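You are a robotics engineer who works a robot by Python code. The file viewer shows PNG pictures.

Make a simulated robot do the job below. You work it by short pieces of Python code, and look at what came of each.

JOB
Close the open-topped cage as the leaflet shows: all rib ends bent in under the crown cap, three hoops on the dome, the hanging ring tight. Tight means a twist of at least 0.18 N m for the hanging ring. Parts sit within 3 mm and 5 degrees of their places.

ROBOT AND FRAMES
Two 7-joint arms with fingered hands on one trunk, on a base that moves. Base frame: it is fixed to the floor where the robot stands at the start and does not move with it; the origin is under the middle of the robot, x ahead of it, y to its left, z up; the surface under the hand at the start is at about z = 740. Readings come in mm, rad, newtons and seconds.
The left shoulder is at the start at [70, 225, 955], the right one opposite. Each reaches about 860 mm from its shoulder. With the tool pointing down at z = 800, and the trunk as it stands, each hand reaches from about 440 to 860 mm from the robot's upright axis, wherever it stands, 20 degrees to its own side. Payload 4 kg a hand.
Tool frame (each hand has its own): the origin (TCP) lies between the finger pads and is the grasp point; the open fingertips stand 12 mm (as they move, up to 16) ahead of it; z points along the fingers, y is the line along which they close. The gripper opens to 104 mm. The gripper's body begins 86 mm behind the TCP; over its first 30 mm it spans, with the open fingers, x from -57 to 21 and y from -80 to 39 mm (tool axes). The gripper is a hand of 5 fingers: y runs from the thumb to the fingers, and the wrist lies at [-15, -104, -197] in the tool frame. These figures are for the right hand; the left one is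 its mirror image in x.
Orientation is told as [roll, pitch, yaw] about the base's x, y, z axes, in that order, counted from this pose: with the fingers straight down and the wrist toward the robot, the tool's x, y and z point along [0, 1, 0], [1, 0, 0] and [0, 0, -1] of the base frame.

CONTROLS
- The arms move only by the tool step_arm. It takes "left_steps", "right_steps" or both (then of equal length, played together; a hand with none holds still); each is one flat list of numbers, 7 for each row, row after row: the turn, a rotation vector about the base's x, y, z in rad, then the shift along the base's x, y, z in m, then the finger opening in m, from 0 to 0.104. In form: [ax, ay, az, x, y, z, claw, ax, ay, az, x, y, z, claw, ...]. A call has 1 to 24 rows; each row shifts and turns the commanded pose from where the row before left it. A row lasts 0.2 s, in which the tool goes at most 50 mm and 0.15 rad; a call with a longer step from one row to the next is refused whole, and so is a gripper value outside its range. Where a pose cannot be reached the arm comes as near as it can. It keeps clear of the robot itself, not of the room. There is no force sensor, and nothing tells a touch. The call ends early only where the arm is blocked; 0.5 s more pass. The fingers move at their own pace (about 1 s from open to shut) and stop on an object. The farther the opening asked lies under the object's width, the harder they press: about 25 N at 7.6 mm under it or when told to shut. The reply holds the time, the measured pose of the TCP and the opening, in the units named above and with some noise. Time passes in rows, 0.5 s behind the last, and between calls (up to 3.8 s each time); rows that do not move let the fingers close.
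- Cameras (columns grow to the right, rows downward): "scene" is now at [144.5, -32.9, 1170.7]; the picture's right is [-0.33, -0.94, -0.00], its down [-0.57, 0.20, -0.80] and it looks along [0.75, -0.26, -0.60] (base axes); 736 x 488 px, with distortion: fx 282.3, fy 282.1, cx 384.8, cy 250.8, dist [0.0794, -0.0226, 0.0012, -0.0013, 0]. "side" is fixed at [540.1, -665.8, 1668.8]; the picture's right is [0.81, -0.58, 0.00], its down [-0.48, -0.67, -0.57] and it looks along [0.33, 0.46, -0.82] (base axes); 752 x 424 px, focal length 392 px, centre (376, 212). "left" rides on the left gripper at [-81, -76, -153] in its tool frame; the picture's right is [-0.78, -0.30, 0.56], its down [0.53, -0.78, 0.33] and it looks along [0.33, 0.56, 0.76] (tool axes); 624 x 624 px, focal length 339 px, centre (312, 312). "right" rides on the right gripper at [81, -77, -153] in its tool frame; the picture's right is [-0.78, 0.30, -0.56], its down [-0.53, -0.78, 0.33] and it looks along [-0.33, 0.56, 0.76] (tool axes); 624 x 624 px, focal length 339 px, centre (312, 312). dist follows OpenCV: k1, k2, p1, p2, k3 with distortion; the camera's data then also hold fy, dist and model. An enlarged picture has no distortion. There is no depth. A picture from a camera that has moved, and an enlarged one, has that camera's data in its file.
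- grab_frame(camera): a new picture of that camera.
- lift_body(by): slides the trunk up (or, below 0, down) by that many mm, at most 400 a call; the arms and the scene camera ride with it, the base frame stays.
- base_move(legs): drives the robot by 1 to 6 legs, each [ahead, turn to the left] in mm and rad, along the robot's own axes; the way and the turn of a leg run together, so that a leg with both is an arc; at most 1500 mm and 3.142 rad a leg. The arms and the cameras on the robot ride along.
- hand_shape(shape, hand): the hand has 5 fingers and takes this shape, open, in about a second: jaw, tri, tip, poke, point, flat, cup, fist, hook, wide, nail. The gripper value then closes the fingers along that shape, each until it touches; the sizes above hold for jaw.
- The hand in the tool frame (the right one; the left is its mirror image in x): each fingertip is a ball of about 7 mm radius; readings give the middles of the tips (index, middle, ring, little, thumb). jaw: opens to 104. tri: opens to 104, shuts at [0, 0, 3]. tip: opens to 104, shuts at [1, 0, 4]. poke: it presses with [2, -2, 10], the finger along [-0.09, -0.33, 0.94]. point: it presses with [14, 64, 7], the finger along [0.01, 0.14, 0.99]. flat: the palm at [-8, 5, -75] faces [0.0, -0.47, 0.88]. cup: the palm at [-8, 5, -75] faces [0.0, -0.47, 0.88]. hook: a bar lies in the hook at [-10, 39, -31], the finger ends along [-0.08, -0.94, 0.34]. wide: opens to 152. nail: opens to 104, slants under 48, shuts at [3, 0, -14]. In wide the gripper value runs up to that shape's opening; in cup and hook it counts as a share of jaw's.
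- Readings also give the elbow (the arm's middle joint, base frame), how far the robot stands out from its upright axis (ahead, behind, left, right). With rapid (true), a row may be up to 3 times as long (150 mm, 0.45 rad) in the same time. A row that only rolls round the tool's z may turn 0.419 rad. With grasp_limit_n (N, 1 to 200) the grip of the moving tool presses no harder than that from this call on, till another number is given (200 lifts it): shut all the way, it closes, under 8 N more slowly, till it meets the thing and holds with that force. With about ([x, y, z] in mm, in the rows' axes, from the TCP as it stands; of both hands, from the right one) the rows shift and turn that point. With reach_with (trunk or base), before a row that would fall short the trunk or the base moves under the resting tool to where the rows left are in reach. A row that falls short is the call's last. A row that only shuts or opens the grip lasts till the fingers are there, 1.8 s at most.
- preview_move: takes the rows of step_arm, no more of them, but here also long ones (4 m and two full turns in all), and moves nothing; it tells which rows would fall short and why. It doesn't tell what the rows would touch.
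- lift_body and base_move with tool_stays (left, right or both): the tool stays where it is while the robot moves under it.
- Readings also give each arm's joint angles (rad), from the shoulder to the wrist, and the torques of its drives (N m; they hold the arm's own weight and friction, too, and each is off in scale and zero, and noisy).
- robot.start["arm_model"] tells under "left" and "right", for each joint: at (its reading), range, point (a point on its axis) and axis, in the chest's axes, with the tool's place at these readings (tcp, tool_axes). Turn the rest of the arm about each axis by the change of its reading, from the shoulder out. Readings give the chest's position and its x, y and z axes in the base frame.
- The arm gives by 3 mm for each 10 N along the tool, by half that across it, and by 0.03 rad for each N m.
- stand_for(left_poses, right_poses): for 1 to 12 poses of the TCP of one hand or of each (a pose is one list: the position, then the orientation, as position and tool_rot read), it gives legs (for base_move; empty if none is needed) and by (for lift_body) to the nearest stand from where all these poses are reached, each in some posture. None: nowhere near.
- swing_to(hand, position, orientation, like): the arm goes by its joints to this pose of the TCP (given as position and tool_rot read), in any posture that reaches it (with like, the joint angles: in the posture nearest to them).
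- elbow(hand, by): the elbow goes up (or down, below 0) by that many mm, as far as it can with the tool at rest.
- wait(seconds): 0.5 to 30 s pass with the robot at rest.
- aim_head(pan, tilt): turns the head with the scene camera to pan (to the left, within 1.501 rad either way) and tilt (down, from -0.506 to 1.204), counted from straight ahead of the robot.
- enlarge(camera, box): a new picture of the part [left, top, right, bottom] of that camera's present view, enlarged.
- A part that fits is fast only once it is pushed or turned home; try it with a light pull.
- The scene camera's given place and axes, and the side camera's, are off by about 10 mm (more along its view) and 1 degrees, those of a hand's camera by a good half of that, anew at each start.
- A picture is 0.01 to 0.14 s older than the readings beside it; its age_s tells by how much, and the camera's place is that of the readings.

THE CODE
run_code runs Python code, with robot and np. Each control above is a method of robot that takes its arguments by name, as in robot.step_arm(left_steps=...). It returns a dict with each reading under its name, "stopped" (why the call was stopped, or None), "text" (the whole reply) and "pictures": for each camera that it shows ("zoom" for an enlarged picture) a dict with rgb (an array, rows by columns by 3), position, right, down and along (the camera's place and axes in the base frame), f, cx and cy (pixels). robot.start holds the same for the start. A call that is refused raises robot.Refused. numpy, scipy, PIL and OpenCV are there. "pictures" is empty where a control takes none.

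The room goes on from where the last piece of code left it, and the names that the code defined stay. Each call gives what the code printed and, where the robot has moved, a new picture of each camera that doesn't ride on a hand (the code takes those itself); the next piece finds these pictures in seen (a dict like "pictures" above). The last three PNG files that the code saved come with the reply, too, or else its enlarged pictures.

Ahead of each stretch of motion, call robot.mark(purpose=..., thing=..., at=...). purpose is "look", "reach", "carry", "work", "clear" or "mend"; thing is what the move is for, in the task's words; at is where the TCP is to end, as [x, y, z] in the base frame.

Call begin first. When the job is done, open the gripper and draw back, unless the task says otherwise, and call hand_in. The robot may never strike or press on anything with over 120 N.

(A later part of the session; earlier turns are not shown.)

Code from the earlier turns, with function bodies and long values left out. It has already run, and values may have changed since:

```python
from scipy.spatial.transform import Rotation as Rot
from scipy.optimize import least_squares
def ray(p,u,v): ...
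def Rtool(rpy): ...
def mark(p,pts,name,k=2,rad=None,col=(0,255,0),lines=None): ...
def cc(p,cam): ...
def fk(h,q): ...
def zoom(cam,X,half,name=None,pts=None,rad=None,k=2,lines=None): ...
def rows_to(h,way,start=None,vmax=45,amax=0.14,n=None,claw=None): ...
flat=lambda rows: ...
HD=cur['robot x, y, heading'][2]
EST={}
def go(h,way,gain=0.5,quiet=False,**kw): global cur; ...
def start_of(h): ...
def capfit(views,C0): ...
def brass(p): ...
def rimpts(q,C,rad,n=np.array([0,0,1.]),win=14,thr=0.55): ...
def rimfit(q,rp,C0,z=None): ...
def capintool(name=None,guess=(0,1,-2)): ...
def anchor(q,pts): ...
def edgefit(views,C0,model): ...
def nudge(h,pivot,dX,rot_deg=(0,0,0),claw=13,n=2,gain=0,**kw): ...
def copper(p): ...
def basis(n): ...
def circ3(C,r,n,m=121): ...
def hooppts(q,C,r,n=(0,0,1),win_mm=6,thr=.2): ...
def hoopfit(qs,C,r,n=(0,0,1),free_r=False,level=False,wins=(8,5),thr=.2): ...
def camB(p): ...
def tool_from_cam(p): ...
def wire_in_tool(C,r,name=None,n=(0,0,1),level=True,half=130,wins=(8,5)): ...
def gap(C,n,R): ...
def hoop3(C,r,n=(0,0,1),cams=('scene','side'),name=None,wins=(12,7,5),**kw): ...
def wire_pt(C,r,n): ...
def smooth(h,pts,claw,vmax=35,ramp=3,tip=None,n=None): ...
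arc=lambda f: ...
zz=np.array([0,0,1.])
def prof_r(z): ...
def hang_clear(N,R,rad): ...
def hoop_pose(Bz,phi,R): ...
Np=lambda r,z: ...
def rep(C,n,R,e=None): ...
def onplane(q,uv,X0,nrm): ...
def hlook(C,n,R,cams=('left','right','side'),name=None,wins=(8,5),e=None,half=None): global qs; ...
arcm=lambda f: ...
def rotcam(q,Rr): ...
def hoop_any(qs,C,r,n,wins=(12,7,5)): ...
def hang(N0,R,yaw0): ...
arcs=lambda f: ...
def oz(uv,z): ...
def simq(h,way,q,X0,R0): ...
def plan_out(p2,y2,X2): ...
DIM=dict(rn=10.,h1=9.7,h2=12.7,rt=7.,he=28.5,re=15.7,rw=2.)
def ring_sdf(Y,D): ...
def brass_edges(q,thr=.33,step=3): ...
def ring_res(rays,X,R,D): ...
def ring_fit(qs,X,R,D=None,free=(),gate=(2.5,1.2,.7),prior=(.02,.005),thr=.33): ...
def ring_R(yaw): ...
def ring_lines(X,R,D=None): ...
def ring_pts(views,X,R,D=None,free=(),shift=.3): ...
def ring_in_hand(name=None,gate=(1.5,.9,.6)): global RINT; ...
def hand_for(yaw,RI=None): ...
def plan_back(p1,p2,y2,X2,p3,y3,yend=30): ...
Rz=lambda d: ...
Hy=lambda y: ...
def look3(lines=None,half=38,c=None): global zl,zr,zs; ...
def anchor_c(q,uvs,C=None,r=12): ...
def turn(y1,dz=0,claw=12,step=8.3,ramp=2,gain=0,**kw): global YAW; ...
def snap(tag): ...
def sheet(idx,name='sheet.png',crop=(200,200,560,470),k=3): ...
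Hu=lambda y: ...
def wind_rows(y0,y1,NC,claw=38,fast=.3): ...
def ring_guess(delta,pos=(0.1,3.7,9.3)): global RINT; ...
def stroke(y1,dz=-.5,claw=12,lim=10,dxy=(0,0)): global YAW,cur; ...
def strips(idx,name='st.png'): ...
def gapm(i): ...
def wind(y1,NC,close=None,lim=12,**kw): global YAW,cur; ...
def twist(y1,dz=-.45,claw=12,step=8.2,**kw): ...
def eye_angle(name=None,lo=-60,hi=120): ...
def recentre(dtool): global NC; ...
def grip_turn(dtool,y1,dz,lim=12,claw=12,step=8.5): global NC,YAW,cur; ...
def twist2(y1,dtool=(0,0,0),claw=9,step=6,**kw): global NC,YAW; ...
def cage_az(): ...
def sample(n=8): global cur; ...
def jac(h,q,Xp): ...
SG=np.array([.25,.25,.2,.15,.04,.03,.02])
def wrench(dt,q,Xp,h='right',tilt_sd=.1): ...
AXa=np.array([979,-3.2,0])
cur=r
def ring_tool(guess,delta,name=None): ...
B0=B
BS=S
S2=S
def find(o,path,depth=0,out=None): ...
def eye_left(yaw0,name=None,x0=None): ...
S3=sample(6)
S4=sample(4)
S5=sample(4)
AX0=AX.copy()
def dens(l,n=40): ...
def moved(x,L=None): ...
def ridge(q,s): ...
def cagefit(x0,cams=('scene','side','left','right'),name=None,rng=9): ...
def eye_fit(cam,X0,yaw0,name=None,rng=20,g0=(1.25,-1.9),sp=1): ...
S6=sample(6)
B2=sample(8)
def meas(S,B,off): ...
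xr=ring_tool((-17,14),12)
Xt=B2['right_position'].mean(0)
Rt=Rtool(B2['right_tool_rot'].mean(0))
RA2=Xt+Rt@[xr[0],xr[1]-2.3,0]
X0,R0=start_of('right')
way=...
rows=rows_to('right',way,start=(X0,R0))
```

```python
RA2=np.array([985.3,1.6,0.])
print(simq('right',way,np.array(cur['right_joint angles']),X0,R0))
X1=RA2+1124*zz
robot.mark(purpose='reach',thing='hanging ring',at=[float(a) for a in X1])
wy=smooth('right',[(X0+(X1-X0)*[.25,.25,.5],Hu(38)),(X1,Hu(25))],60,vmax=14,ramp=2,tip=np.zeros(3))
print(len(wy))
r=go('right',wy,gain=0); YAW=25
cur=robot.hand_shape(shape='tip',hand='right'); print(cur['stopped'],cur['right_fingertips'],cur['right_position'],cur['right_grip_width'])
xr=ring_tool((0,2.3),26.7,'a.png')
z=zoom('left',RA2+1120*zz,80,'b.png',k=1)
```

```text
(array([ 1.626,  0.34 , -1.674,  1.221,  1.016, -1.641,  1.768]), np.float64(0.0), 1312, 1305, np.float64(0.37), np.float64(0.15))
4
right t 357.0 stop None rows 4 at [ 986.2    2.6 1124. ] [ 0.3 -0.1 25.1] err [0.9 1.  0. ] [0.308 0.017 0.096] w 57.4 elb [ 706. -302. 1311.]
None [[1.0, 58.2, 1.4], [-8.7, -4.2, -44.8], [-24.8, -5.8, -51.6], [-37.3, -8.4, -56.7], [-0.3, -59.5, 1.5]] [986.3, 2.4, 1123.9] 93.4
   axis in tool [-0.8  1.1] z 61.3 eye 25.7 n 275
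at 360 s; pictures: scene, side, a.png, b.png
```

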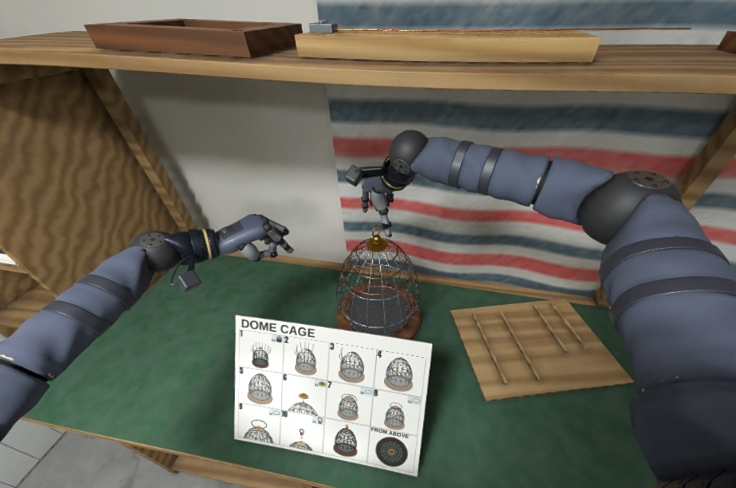

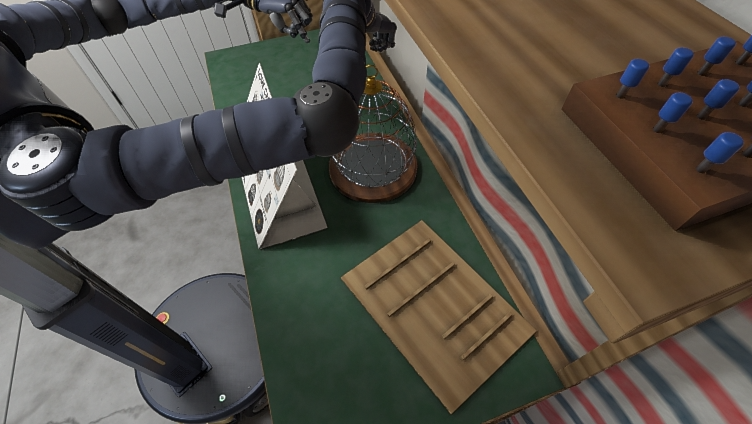

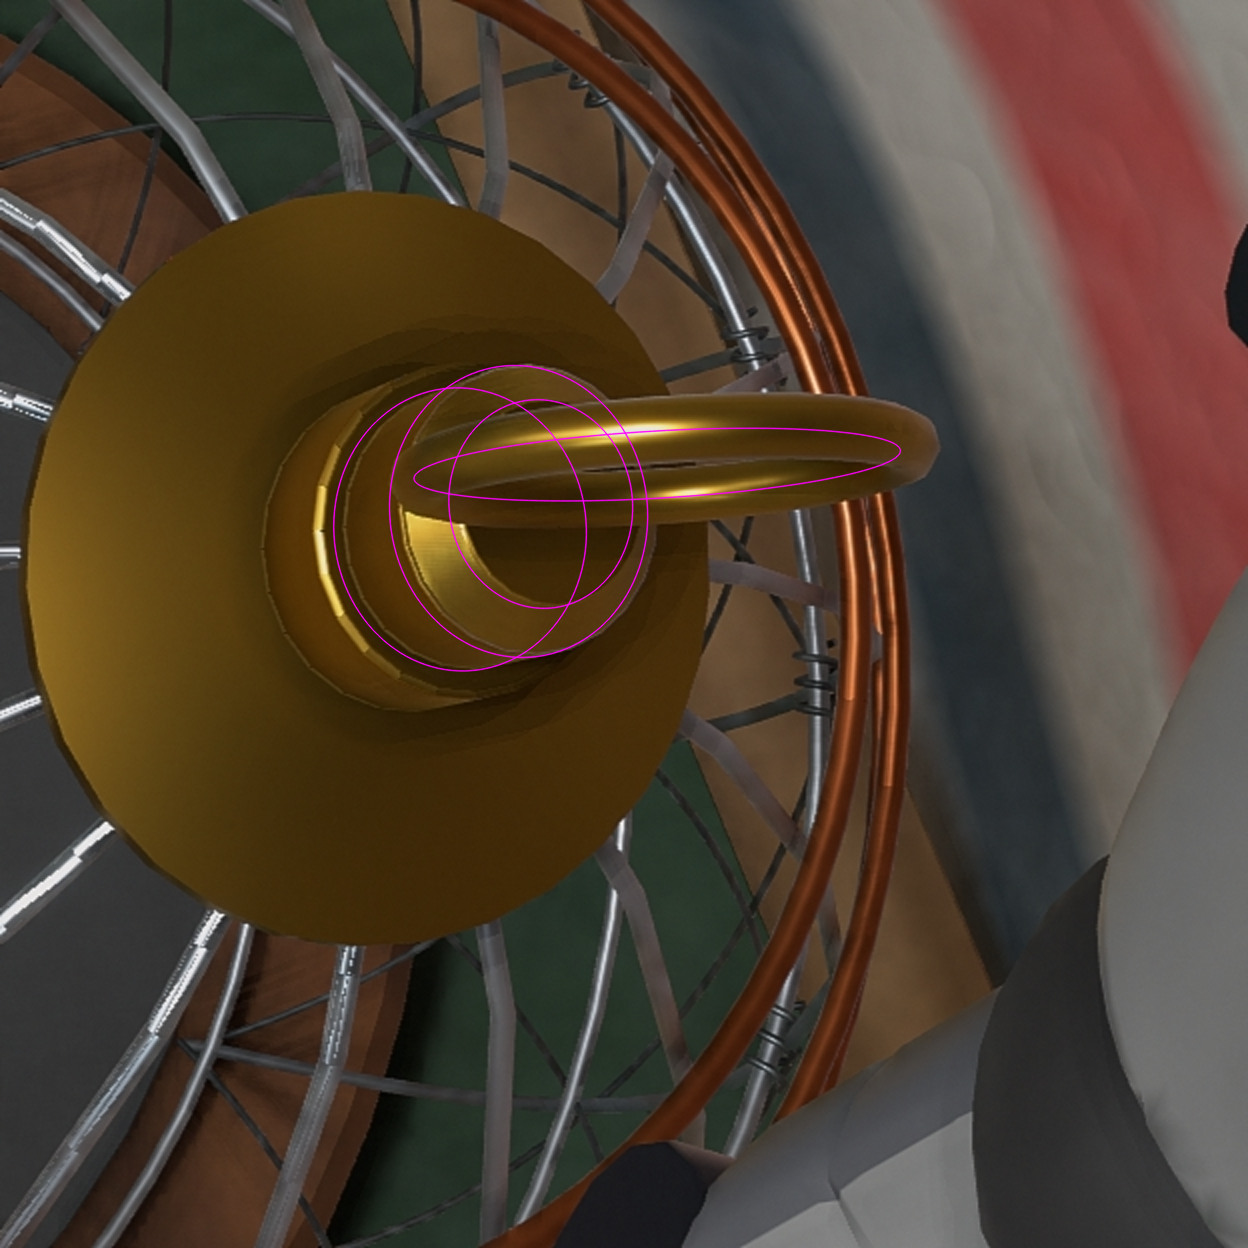

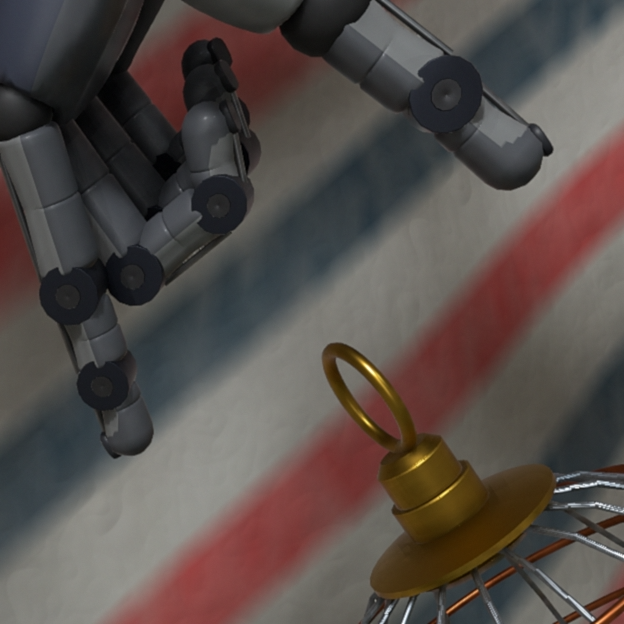

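```python
NB=np.array([1.1,-0.4,0.]); RA2=np.array([985.5,1.2,1091.5])
EST['right']=(np.array([986.2,2.5,1123.9]),Hu(25.1)); X0,R0=start_of('right')
X1=RA2-Hu(12)@NB
robot.mark(purpose='reach',thing='hanging ring',at=[float(a) for a in X1])
way=[(X0+(X1-X0)*t,Hu(25-13*t),c,50) for t,c in zip([.12,.38,.68,.9,1,1,1],[84,64,44,28,16,7,7])]
r=go('right',way,gain=0,grasp_limit_n=26); YAW=12
B3=sample(5); print(cur['right_fingertips'],cur['right_grip_width'])
xl=eye_fit('left',AX0+[7.5,5.5,1062.3],52,'b.png',rng=6,g0=(1.67,-2),sp=1)
z=zoom('right',RA2,40); Xt,Rt=tool_from_cam(z); mark(cc(z,'right'),Xt+np.array(cur['right_fingertips'])@Rt.T,'a.png',k=1,rad=7,lines=ring_lines(RA2-29.2*zz,ring_R(51.6)))
z=zoom('scene',RA2,50,'c.png',k=1)
```

```text
right t 362.5 stop None rows 7 at [ 985.6    0.7 1091.2] [ 0.   0.1 12. ] err [-0.52   0.493 -0.3  ] [-0.024  0.112 -0.025] w 4.1 elb [ 712. -291. 1303.]
tq [19.154  0.374  8.386  0.152 -0.742  0.238  0.042] sd [0.104 0.152 0.114 0.118 0.01  0.02  0.017] pos [ 985.6    0.7 1091.1] rot [ 0.     0.115 11.975]
[[0.8, 9.9, 3.8], [-9.0, -3.9, -46.4], [-25.0, -7.1, -56.0], [-35.4, -8.2, -61.9], [-0.8, -10.9, 2.7]] 5.5
   left shift [ 1.6  -1.99] eye yaw 52.1 n 277 rms 0.12
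at 365 s; pictures: scene, side, b.png, a.png, c.png
```

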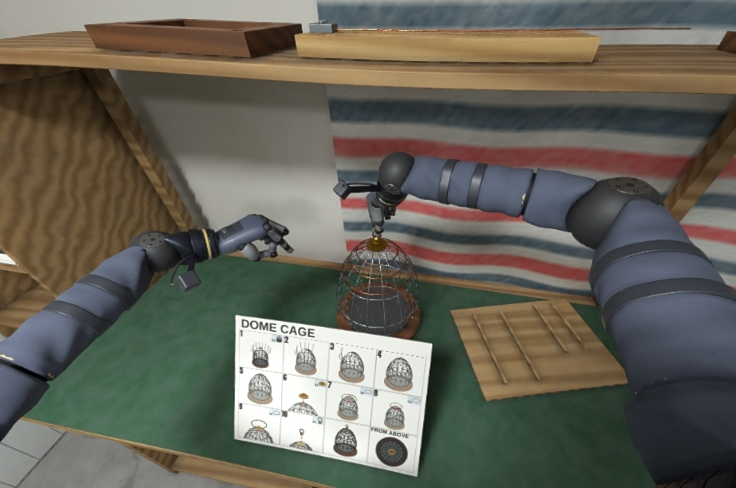

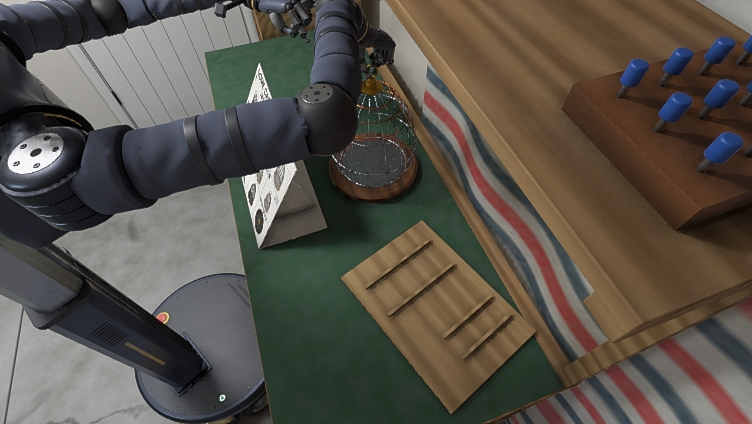

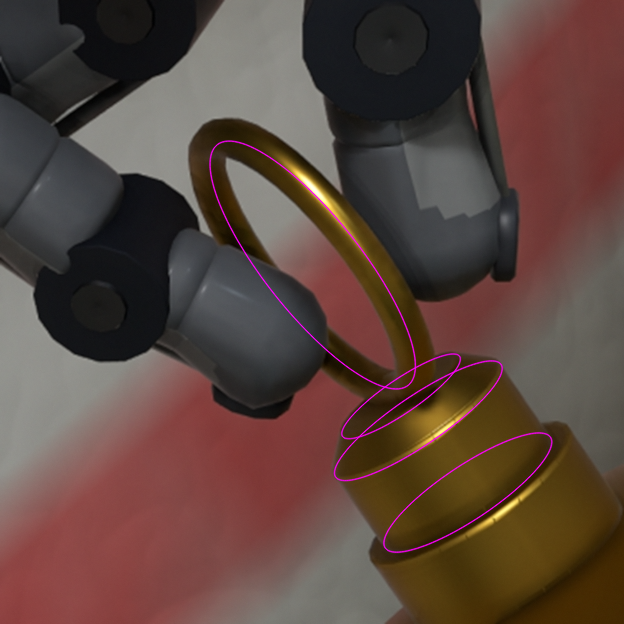

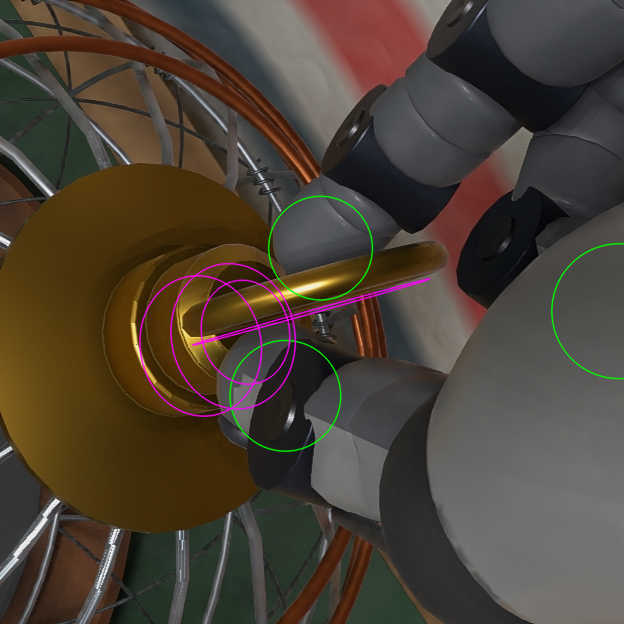

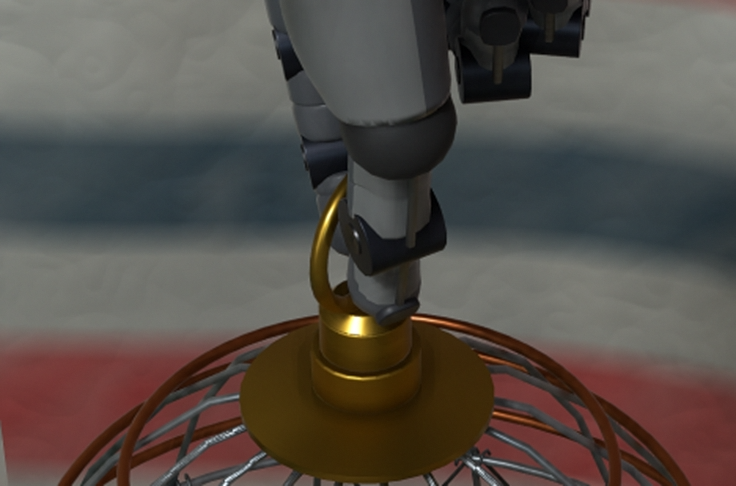

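```python
def greg(q):
    Rc=Rot.from_euler('z',HD).as_matrix(); p,R,pts,axs=fk('right',q); pts=pts@Rc.T; axs=axs@Rc.T; p=Rc@p; R=Rc@R
    cols=[]
    for j0,Xm in ((4,pts[3]),(5,pts[5]),(7,pts[5]+0*p)):
        cols.append([np.cross(axs[i],(Xm-pts[i])/1000)[2]*9.81 if i<j0 else 0 for i in range(7)])
    for a in range(2): cols.append([np.cross(axs[i],R[:,a])[2]*9.81 for i in range(7)])
    return np.c_[np.array(cols).T[:,[0,1,3,4]],np.eye(7)]
def gfit(Bs):
    A_=np.vstack([greg(b['right_joint angles'].mean(0))/SG[:,None] for b in Bs]); y=np.concatenate([b['right_joint torques'].mean(0)/SG for b in Bs])
    pr=np.r_[1.5,2.5,0,0,np.zeros(7)]; sd=np.r_[1,1,.1,.1,3,1,1,.5,.2,.2,.1]
    th=np.linalg.lstsq(np.vstack([A_,np.diag(1/sd)]),np.r_[y,pr/sd],rcond=None)[0]; print('theta',th.round(3)); print(((y-A_@th).reshape(-1,7)*SG).round(2)); return th
TH=gfit([B0,BS,B2,B3])
def meas2(S):
    q=S['right_joint angles'].mean(0); J,p=jac('right',q,np.zeros(3)); R=Rtool(S['right_tool_rot'].mean(0))
    w=wrench(S['right_joint torques'].mean(0)-greg(q)@TH,q,p+R@NB,tilt_sd=.04); print('  F tool',(R.T@w[:3]).round(1)); return w
EST['right']=(np.array([985.8,0.5,1091.3]),Hu(12))
r=twist2(-9,(0,0,0),claw=7,step=5.3)
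S7=sample(4); w=meas2(S7); print(cur['right_fingertips'],cur['right_grip_width'])
xl=eye_fit('left',AX0+[7.5,5.5,1062.3],50,'b.png',rng=8,g0=(1.6,-2),sp=1.5)
z=zoom('scene',RA2,50,'c.png',k=1); z=zoom('right',RA2,40,'a.png',k=1)
```

```text
theta [ 2.277  2.286  0.005  0.071  0.795  0.632  0.279  0.536 -0.267 -0.183  0.007]
[[ 0.1   0.03  0.07  0.05  0.01  0.06 -0.01]
 [-0.12  0.21 -0.11 -0.16 -0.02 -0.1   0.  ]
 [-0.   -0.13  0.1   0.04  0.    0.06  0.  ]
 [ 0.02 -0.08 -0.05  0.11 -0.   -0.02  0.  ]]
right t 366.3 stop None rows 5 at [ 986.8    2.5 1092.9] [ 0.4 -0.1 -8.8] err [1.397 2.156 1.6  ] [ 0.387 -0.119  0.234] w 5.7 elb [ 718. -260. 1308.]
  tips [[0.8, 9.9, 3.8], [-9.0, -3.9, -46.4]] [-0.5, -12.2, 2.7] tq [19.04, 1.74, 7.92, -0.9, -1.09, -0.56, -0.04]
tq [19.78   1.378  7.858 -0.852 -1.155 -0.438  0.022] sd [0.31  0.642 0.337 0.352 0.094 0.169 0.04 ] pos [ 985.775    1.625 1091.925] rot [ 0.358  0.014 -8.938]
F [-0.1 -2.   0.8] M [-0.017 -0.005 -0.073] sd Mz 0.031 resid [-0.02 -0.3  -0.02 -0.02 -0.01 -0.01 -0.  ]
  F tool [-2.   0.3 -0.8]
[[1.7, 8.8, 4.0], [-8.2, -3.9, -47.9], [-25.4, -7.4, -58.0], [-35.9, -7.9, -63.6], [-0.9, -10.9, 2.5]] 6.2
   left shift [ 1.1  -1.08] eye yaw 51.6 n 245 rms 0.13
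at 368 s; pictures: scene, side, b.png, c.png, a.png
```

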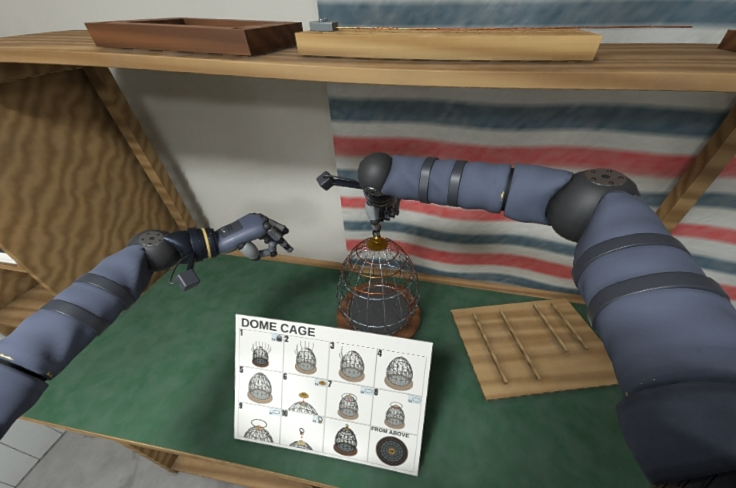

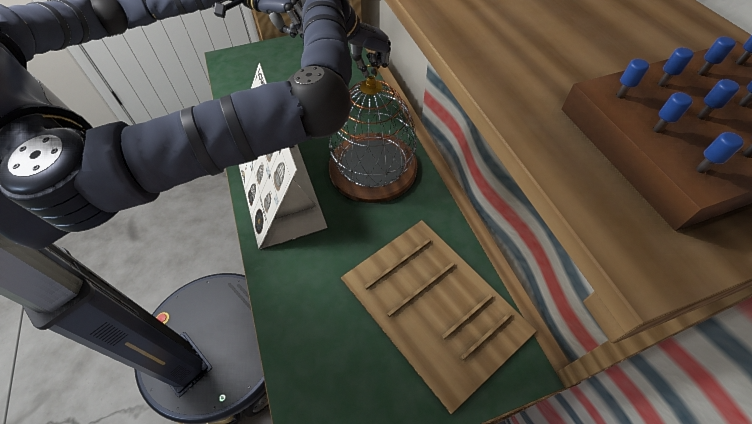

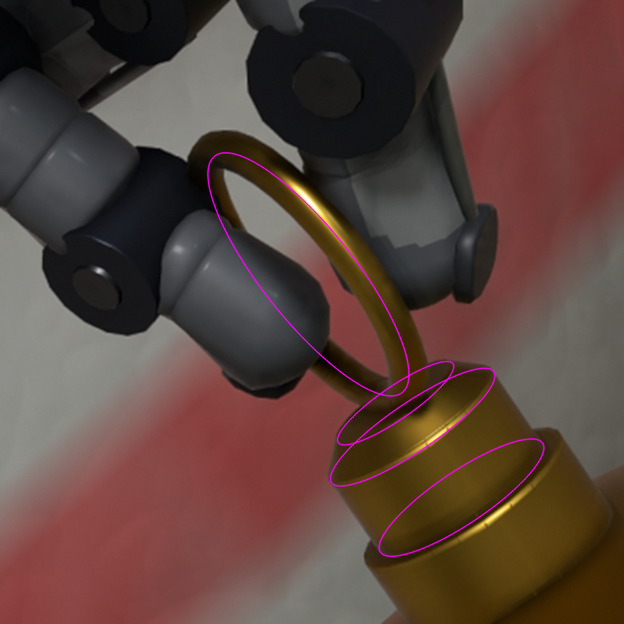

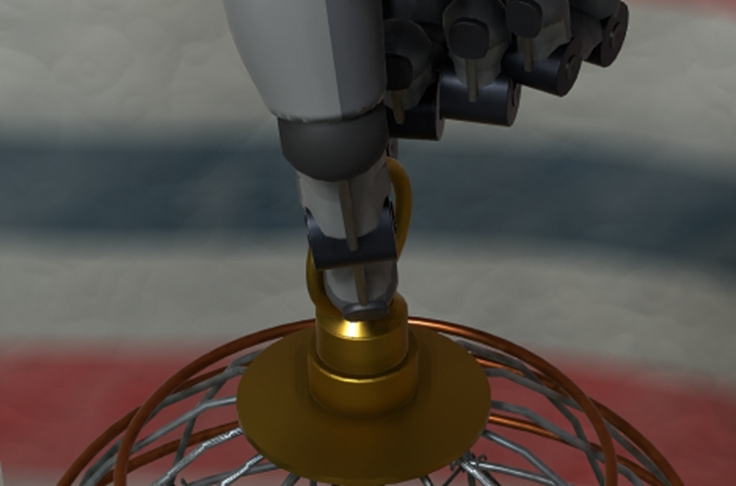

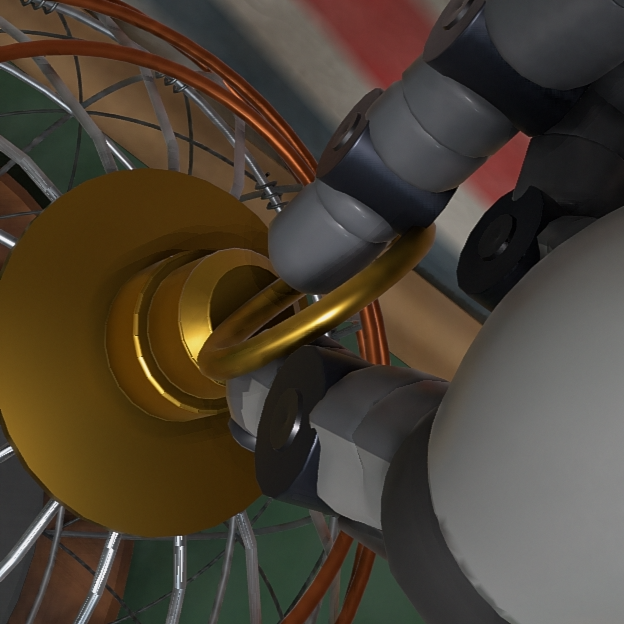

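```python
r=twist2(-21,(0.8,0,0),claw=7,step=3)
S8=sample(5); print(S8['right_joint torques']); w=meas2(S8); print(cur['right_fingertips'],cur['right_grip_width'])
xl=eye_fit('left',AX0+[7.5,5.5,1062.3],48,'b.png',rng=8,g0=xl[:2],sp=1.5)
o=cagefit([7.5,5.5,-4],cams=('side','right'),rng=4.5)
z=zoom('scene',RA2,50,'c.png',k=1); z=zoom('right',RA2,40,'a.png',k=1)
```

```text
right t 369.8 stop None rows 5 at [ 984.7    4.2 1092.3] [  0.3   0.1 -20.2] err [-0.584  3.087  1.   ] [ 0.362 -0.014  0.774] w 8.4 elb [ 723. -243. 1307.]
  tips [[1.1, 10.9, 4.3], [-6.8, -4.4, -47.4]] [-2.3, -12.5, 2.9] tq [18.69, 3.22, 6.32, -1.43, -1.18, -1.27, 0.04]
tq [18.658  2.99   6.238 -1.244 -1.158 -0.98   0.138] sd [0.273 0.293 0.224 0.14  0.062 0.083 0.063] pos [ 984.74    3.42 1093.04] rot [  0.309  -0.011 -20.237]
[[18.54  3.33  5.85 -1.17 -1.08 -1.12  0.03]
 [18.24  3.27  6.19 -1.24 -1.14 -1.02  0.11]
 [19.05  2.98  6.39 -1.23 -1.24 -0.94  0.17]
 [18.83  2.84  6.51 -1.5  -1.22 -0.88  0.17]
 [18.63  2.53  6.25 -1.08 -1.11 -0.94  0.21]]
F [ 0.5 -3.5 -1.8] M [-0.003 -0.015 -0.258] sd Mz 0.031 resid [ 0.1   0.11 -0.19  0.19 -0.01  0.    0.  ]
  F tool [-3.1  1.7  1.8]
[[0.9, 10.6, 3.9], [-6.8, -4.4, -47.4], [-25.2, -6.2, -56.3], [-36.3, -7.8, -62.7], [-0.4, -12.3, 2.1]] 7.7
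   left shift [ 0.87 -0.68] eye yaw 44.3 n 153 rms 0.17
side [ 7.9  5.  -4.2] 9.0
right [ 6.3  4.6 -4.2] 8.0
at 372 s; pictures: scene, side, b.png, c.png, a.png
```

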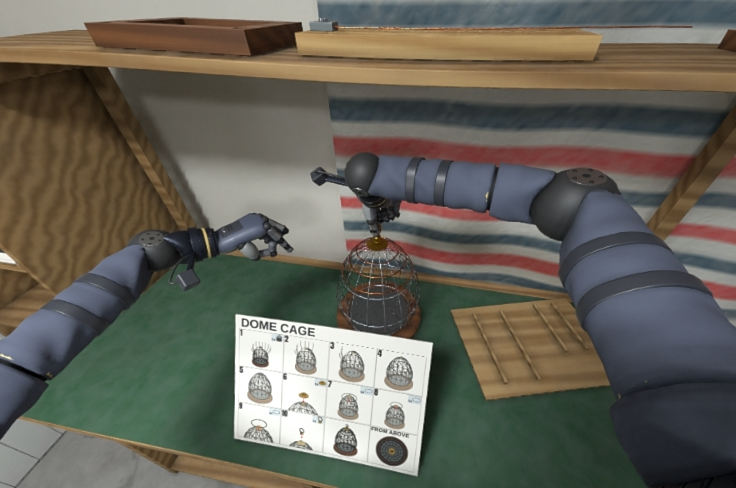

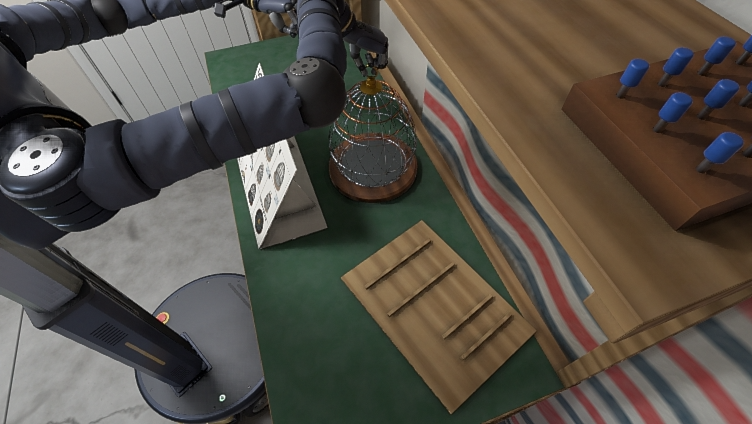

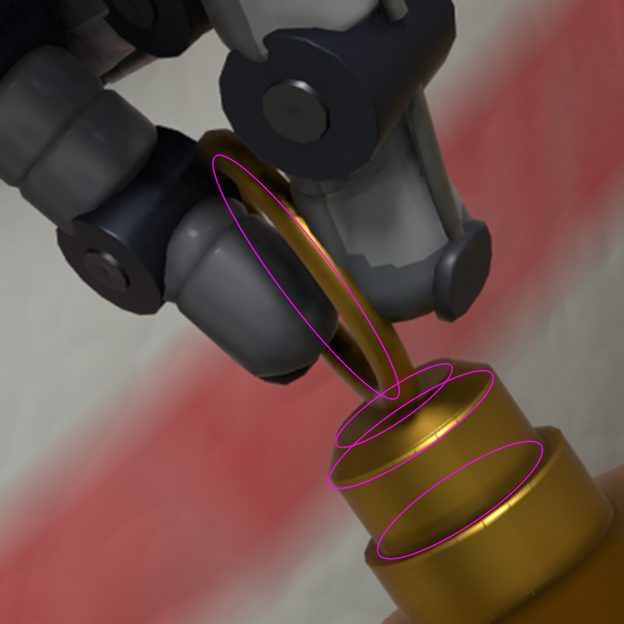

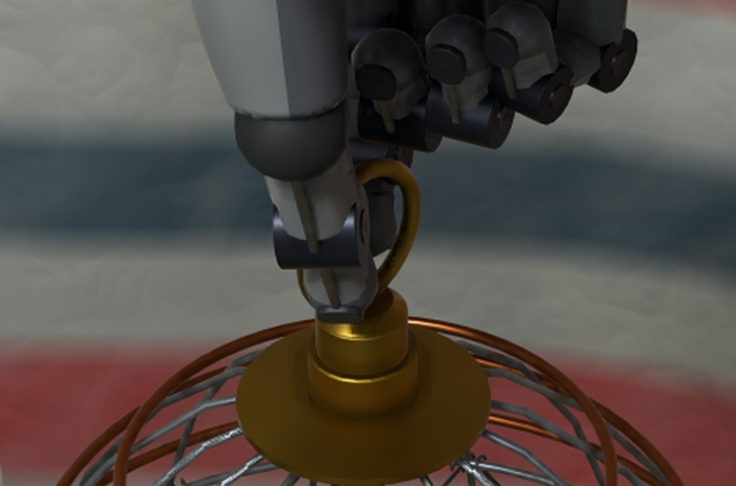

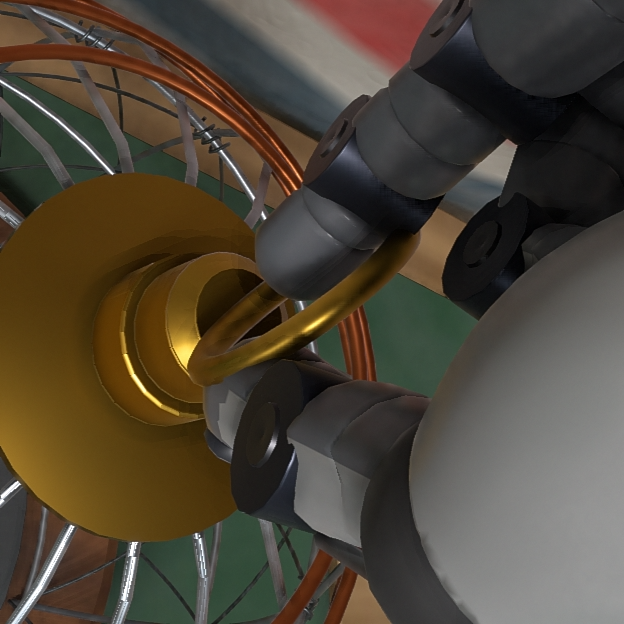

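```python
S8b=sample(4); w=meas2(S8b)
r=twist2(-28,(1.2,-0.5,0),claw=7,step=2.4)
S9=sample(8); print(S9['right_joint torques']); w=meas2(S9); print(cur['right_fingertips'],cur['right_grip_width'])
o=cagefit([7.5,5.5,-4],cams=('side','right'),rng=4.5)
xs_=eye_fit('scene',AX0+[7.5,5.5,1062.3],37,'c.png',rng=10,g0=(0,0),sp=2)
z=zoom('left',RA2,32,'b.png',k=1); z=zoom('right',RA2,40,'a.png',k=1)
```

```text
tq [19.25   2.55   6.875 -1.465 -1.34  -0.778  0.222] sd [0.199 0.321 0.096 0.092 0.112 0.07  0.019] pos [ 983.25     4.225 1092.625] rot [  0.258   0.    -20.197]
F [ 1.4 -2.7 -0.9] M [-0.011 -0.011 -0.307] sd Mz 0.031 resid [-0.04 -0.1  -0.05  0.09 -0.02 -0.    0.  ]
  F tool [-2.1  2.2  0.9]
right t 375.6 stop None rows 4 at [ 984.3    4.4 1092.5] [  0.2  -0.2 -27.4] err [-0.805  1.977  1.2  ] [ 0.096 -0.309  0.556] w 6.4 elb [ 727. -229. 1309.]
  tips [[0.7, 9.9, 4.6], [-6.8, -4.4, -47.4]] [-0.8, -11.9, 2.7] tq [18.89, 2.6, 5.89, -1.57, -1.35, -0.99, 0.23]
tq [19.15   3.089  6.219 -1.824 -1.426 -0.976  0.229] sd [0.198 0.239 0.139 0.178 0.047 0.032 0.015] pos [ 983.975    4.45  1092.237] rot [  0.229  -0.229 -27.445]
[[18.85  2.78  6.4  -1.59 -1.37 -0.94  0.25]
 [19.36  3.08  6.32 -1.69 -1.39 -0.99  0.22]
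 [19.37  3.1   6.25 -1.62 -1.43 -0.99  0.21]
 [18.86  2.86  5.91 -2.02 -1.38 -1.03  0.23]
 [19.13  3.22  6.27 -2.   -1.42 -0.95  0.21]
 [19.19  3.11  6.26 -1.77 -1.43 -0.98  0.24]
 [19.35  3.61  6.22 -2.08 -1.47 -0.93  0.22]
 [19.09  2.95  6.12 -1.82 -1.52 -1.    0.25]]
F [ 1.8 -3.6 -1.6] M [-0.014 -0.008 -0.321] sd Mz 0.031 resid [ 0.01 -0.21 -0.1   0.02 -0.01 -0.    0.  ]
  F tool [-2.4  3.3  1.6]
[[1.1, 11.2, 4.3], [-6.8, -4.4, -47.4], [-25.2, -6.2, -56.3], [-36.3, -7.8, -62.7], [-0.3, -11.1, 2.7]] 7.5
side [ 7.9  5.  -4.2] 10.2
right [ 6.8  3.8 -4.1] 8.7
   scene shift [0.47 1.04] eye yaw 36.4 n 154 rms 0.14
at 380 s; pictures: scene, side, c.png, b.png, a.png
```

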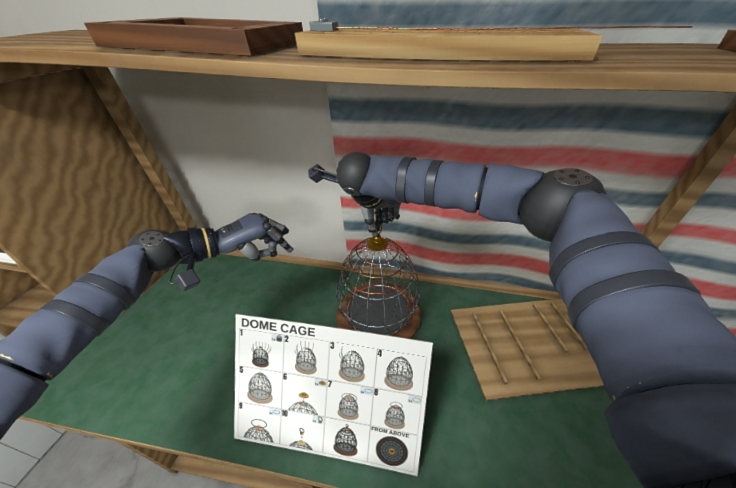

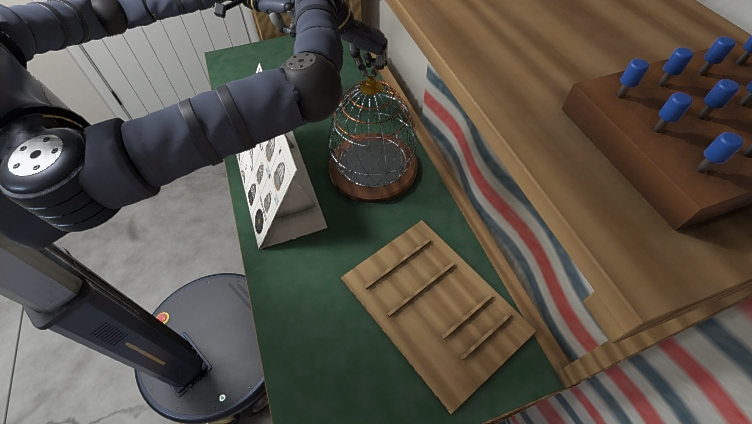

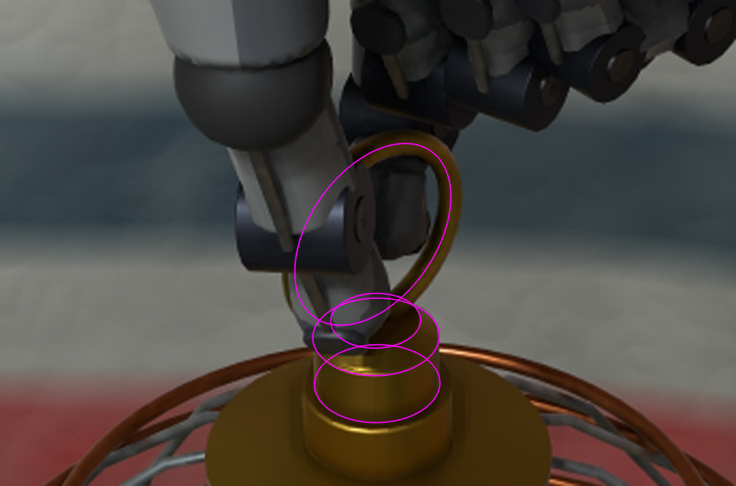

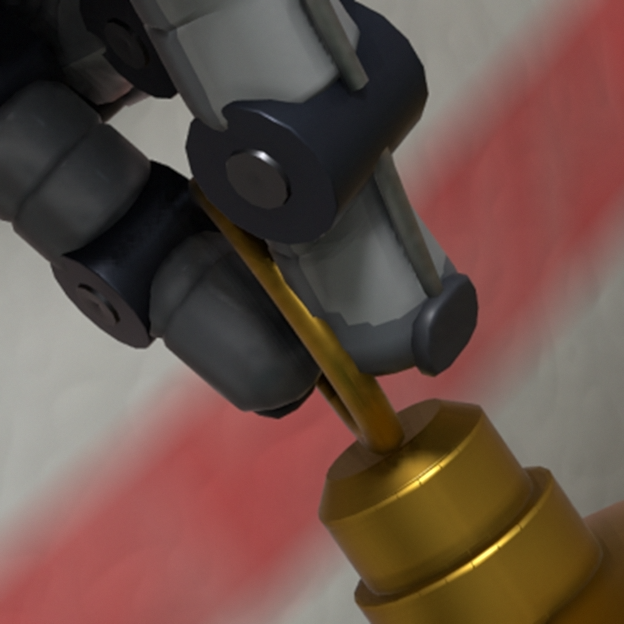

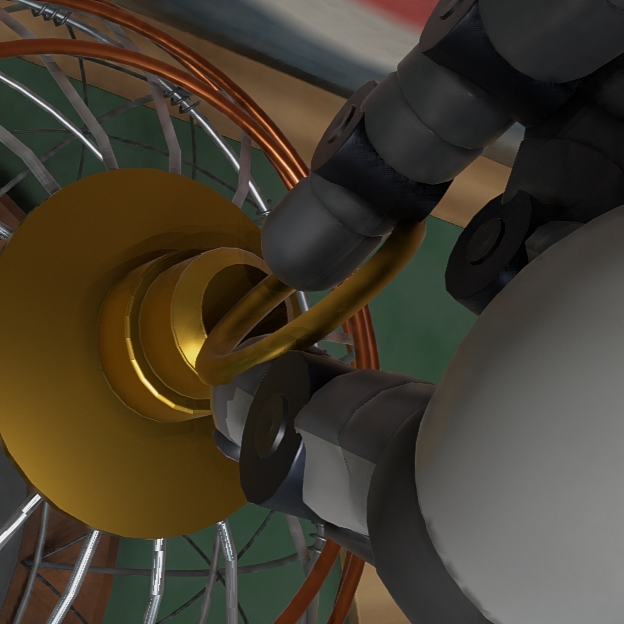

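```python
X0,R0=start_of('right'); N=X0+R0@NB
robot.mark(purpose='clear',thing='hanging ring',at=[float(a) for a in N-Hu(-20)@NB])
way=[(N-Hu(y)@NB,Hu(y),c,50) for y,c in ((-25.5,7),(-22,7),(-20,20),(-20,40),(-20,55))]
r=go('right',way,gain=0); YAW=-20
B4=sample(8)
print('same pose:'); meas(S8b,B4,NB)
TH=gfit([B0,BS,B2,B3,B4]); print('final twist:'); meas2(S9)
xs_=eye_fit('scene',AX0+[7.5,5.5,1062.3],37,'c.png',rng=10,g0=(0.5,1),sp=1.5)
xr=ring_tool((0,2),57,'a.png')
z=zoom('left',RA2-25*zz,50,'b.png',k=1)
```

```text
right t 381.9 stop None rows 5 at [ 984.4    1.9 1092.1] [  0.2   0.2 -19.9] err [-0.868 -0.512  0.8  ] [0.24  0.157 0.061] w 51.9 elb [ 728. -240. 1310.]
tq [19.831  0.388  7.717 -0.029 -0.931 -0.152  0.04 ] sd [0.083 0.147 0.114 0.071 0.018 0.025 0.014] pos [ 984.4      1.888 1092.188] rot [  0.172   0.229 -19.939]
same pose:
F [ 1.8 -2.7 -1.2] M [ 0.001  0.003 -0.288] sd Mz 0.031 resid [-0.11  0.01  0.13 -0.03  0.   -0.   -0.  ]
  F tool [-2.   2.7  1.1]
theta [ 2.532  2.188  0.003  0.073  0.591  0.606  0.515  0.555 -0.236 -0.198  0.024]
[[ 0.1   0.05  0.08  0.04  0.01  0.06 -0.01]
 [-0.12  0.22 -0.1  -0.17 -0.03 -0.11  0.  ]
 [-0.01 -0.09  0.11  0.02  0.    0.06  0.  ]
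 [-0.02 -0.02 -0.01  0.08 -0.    0.01  0.  ]
 [ 0.05 -0.12 -0.06  0.08  0.01 -0.02  0.  ]]
final twist:
F [ 2.1 -3.6 -1.7] M [-0.009 -0.004 -0.311] sd Mz 0.031 resid [-0.02 -0.14 -0.03  0.   -0.01 -0.    0.  ]
  F tool [-2.2  3.5  1.7]
   scene shift [0.43 1.03] eye yaw 37.5 n 169 rms 0.13
   axis in tool [0.9 1. ] z 29.6 eye 58.8 n 249
at 386 s; pictures: scene, side, c.png, a.png, b.png
```

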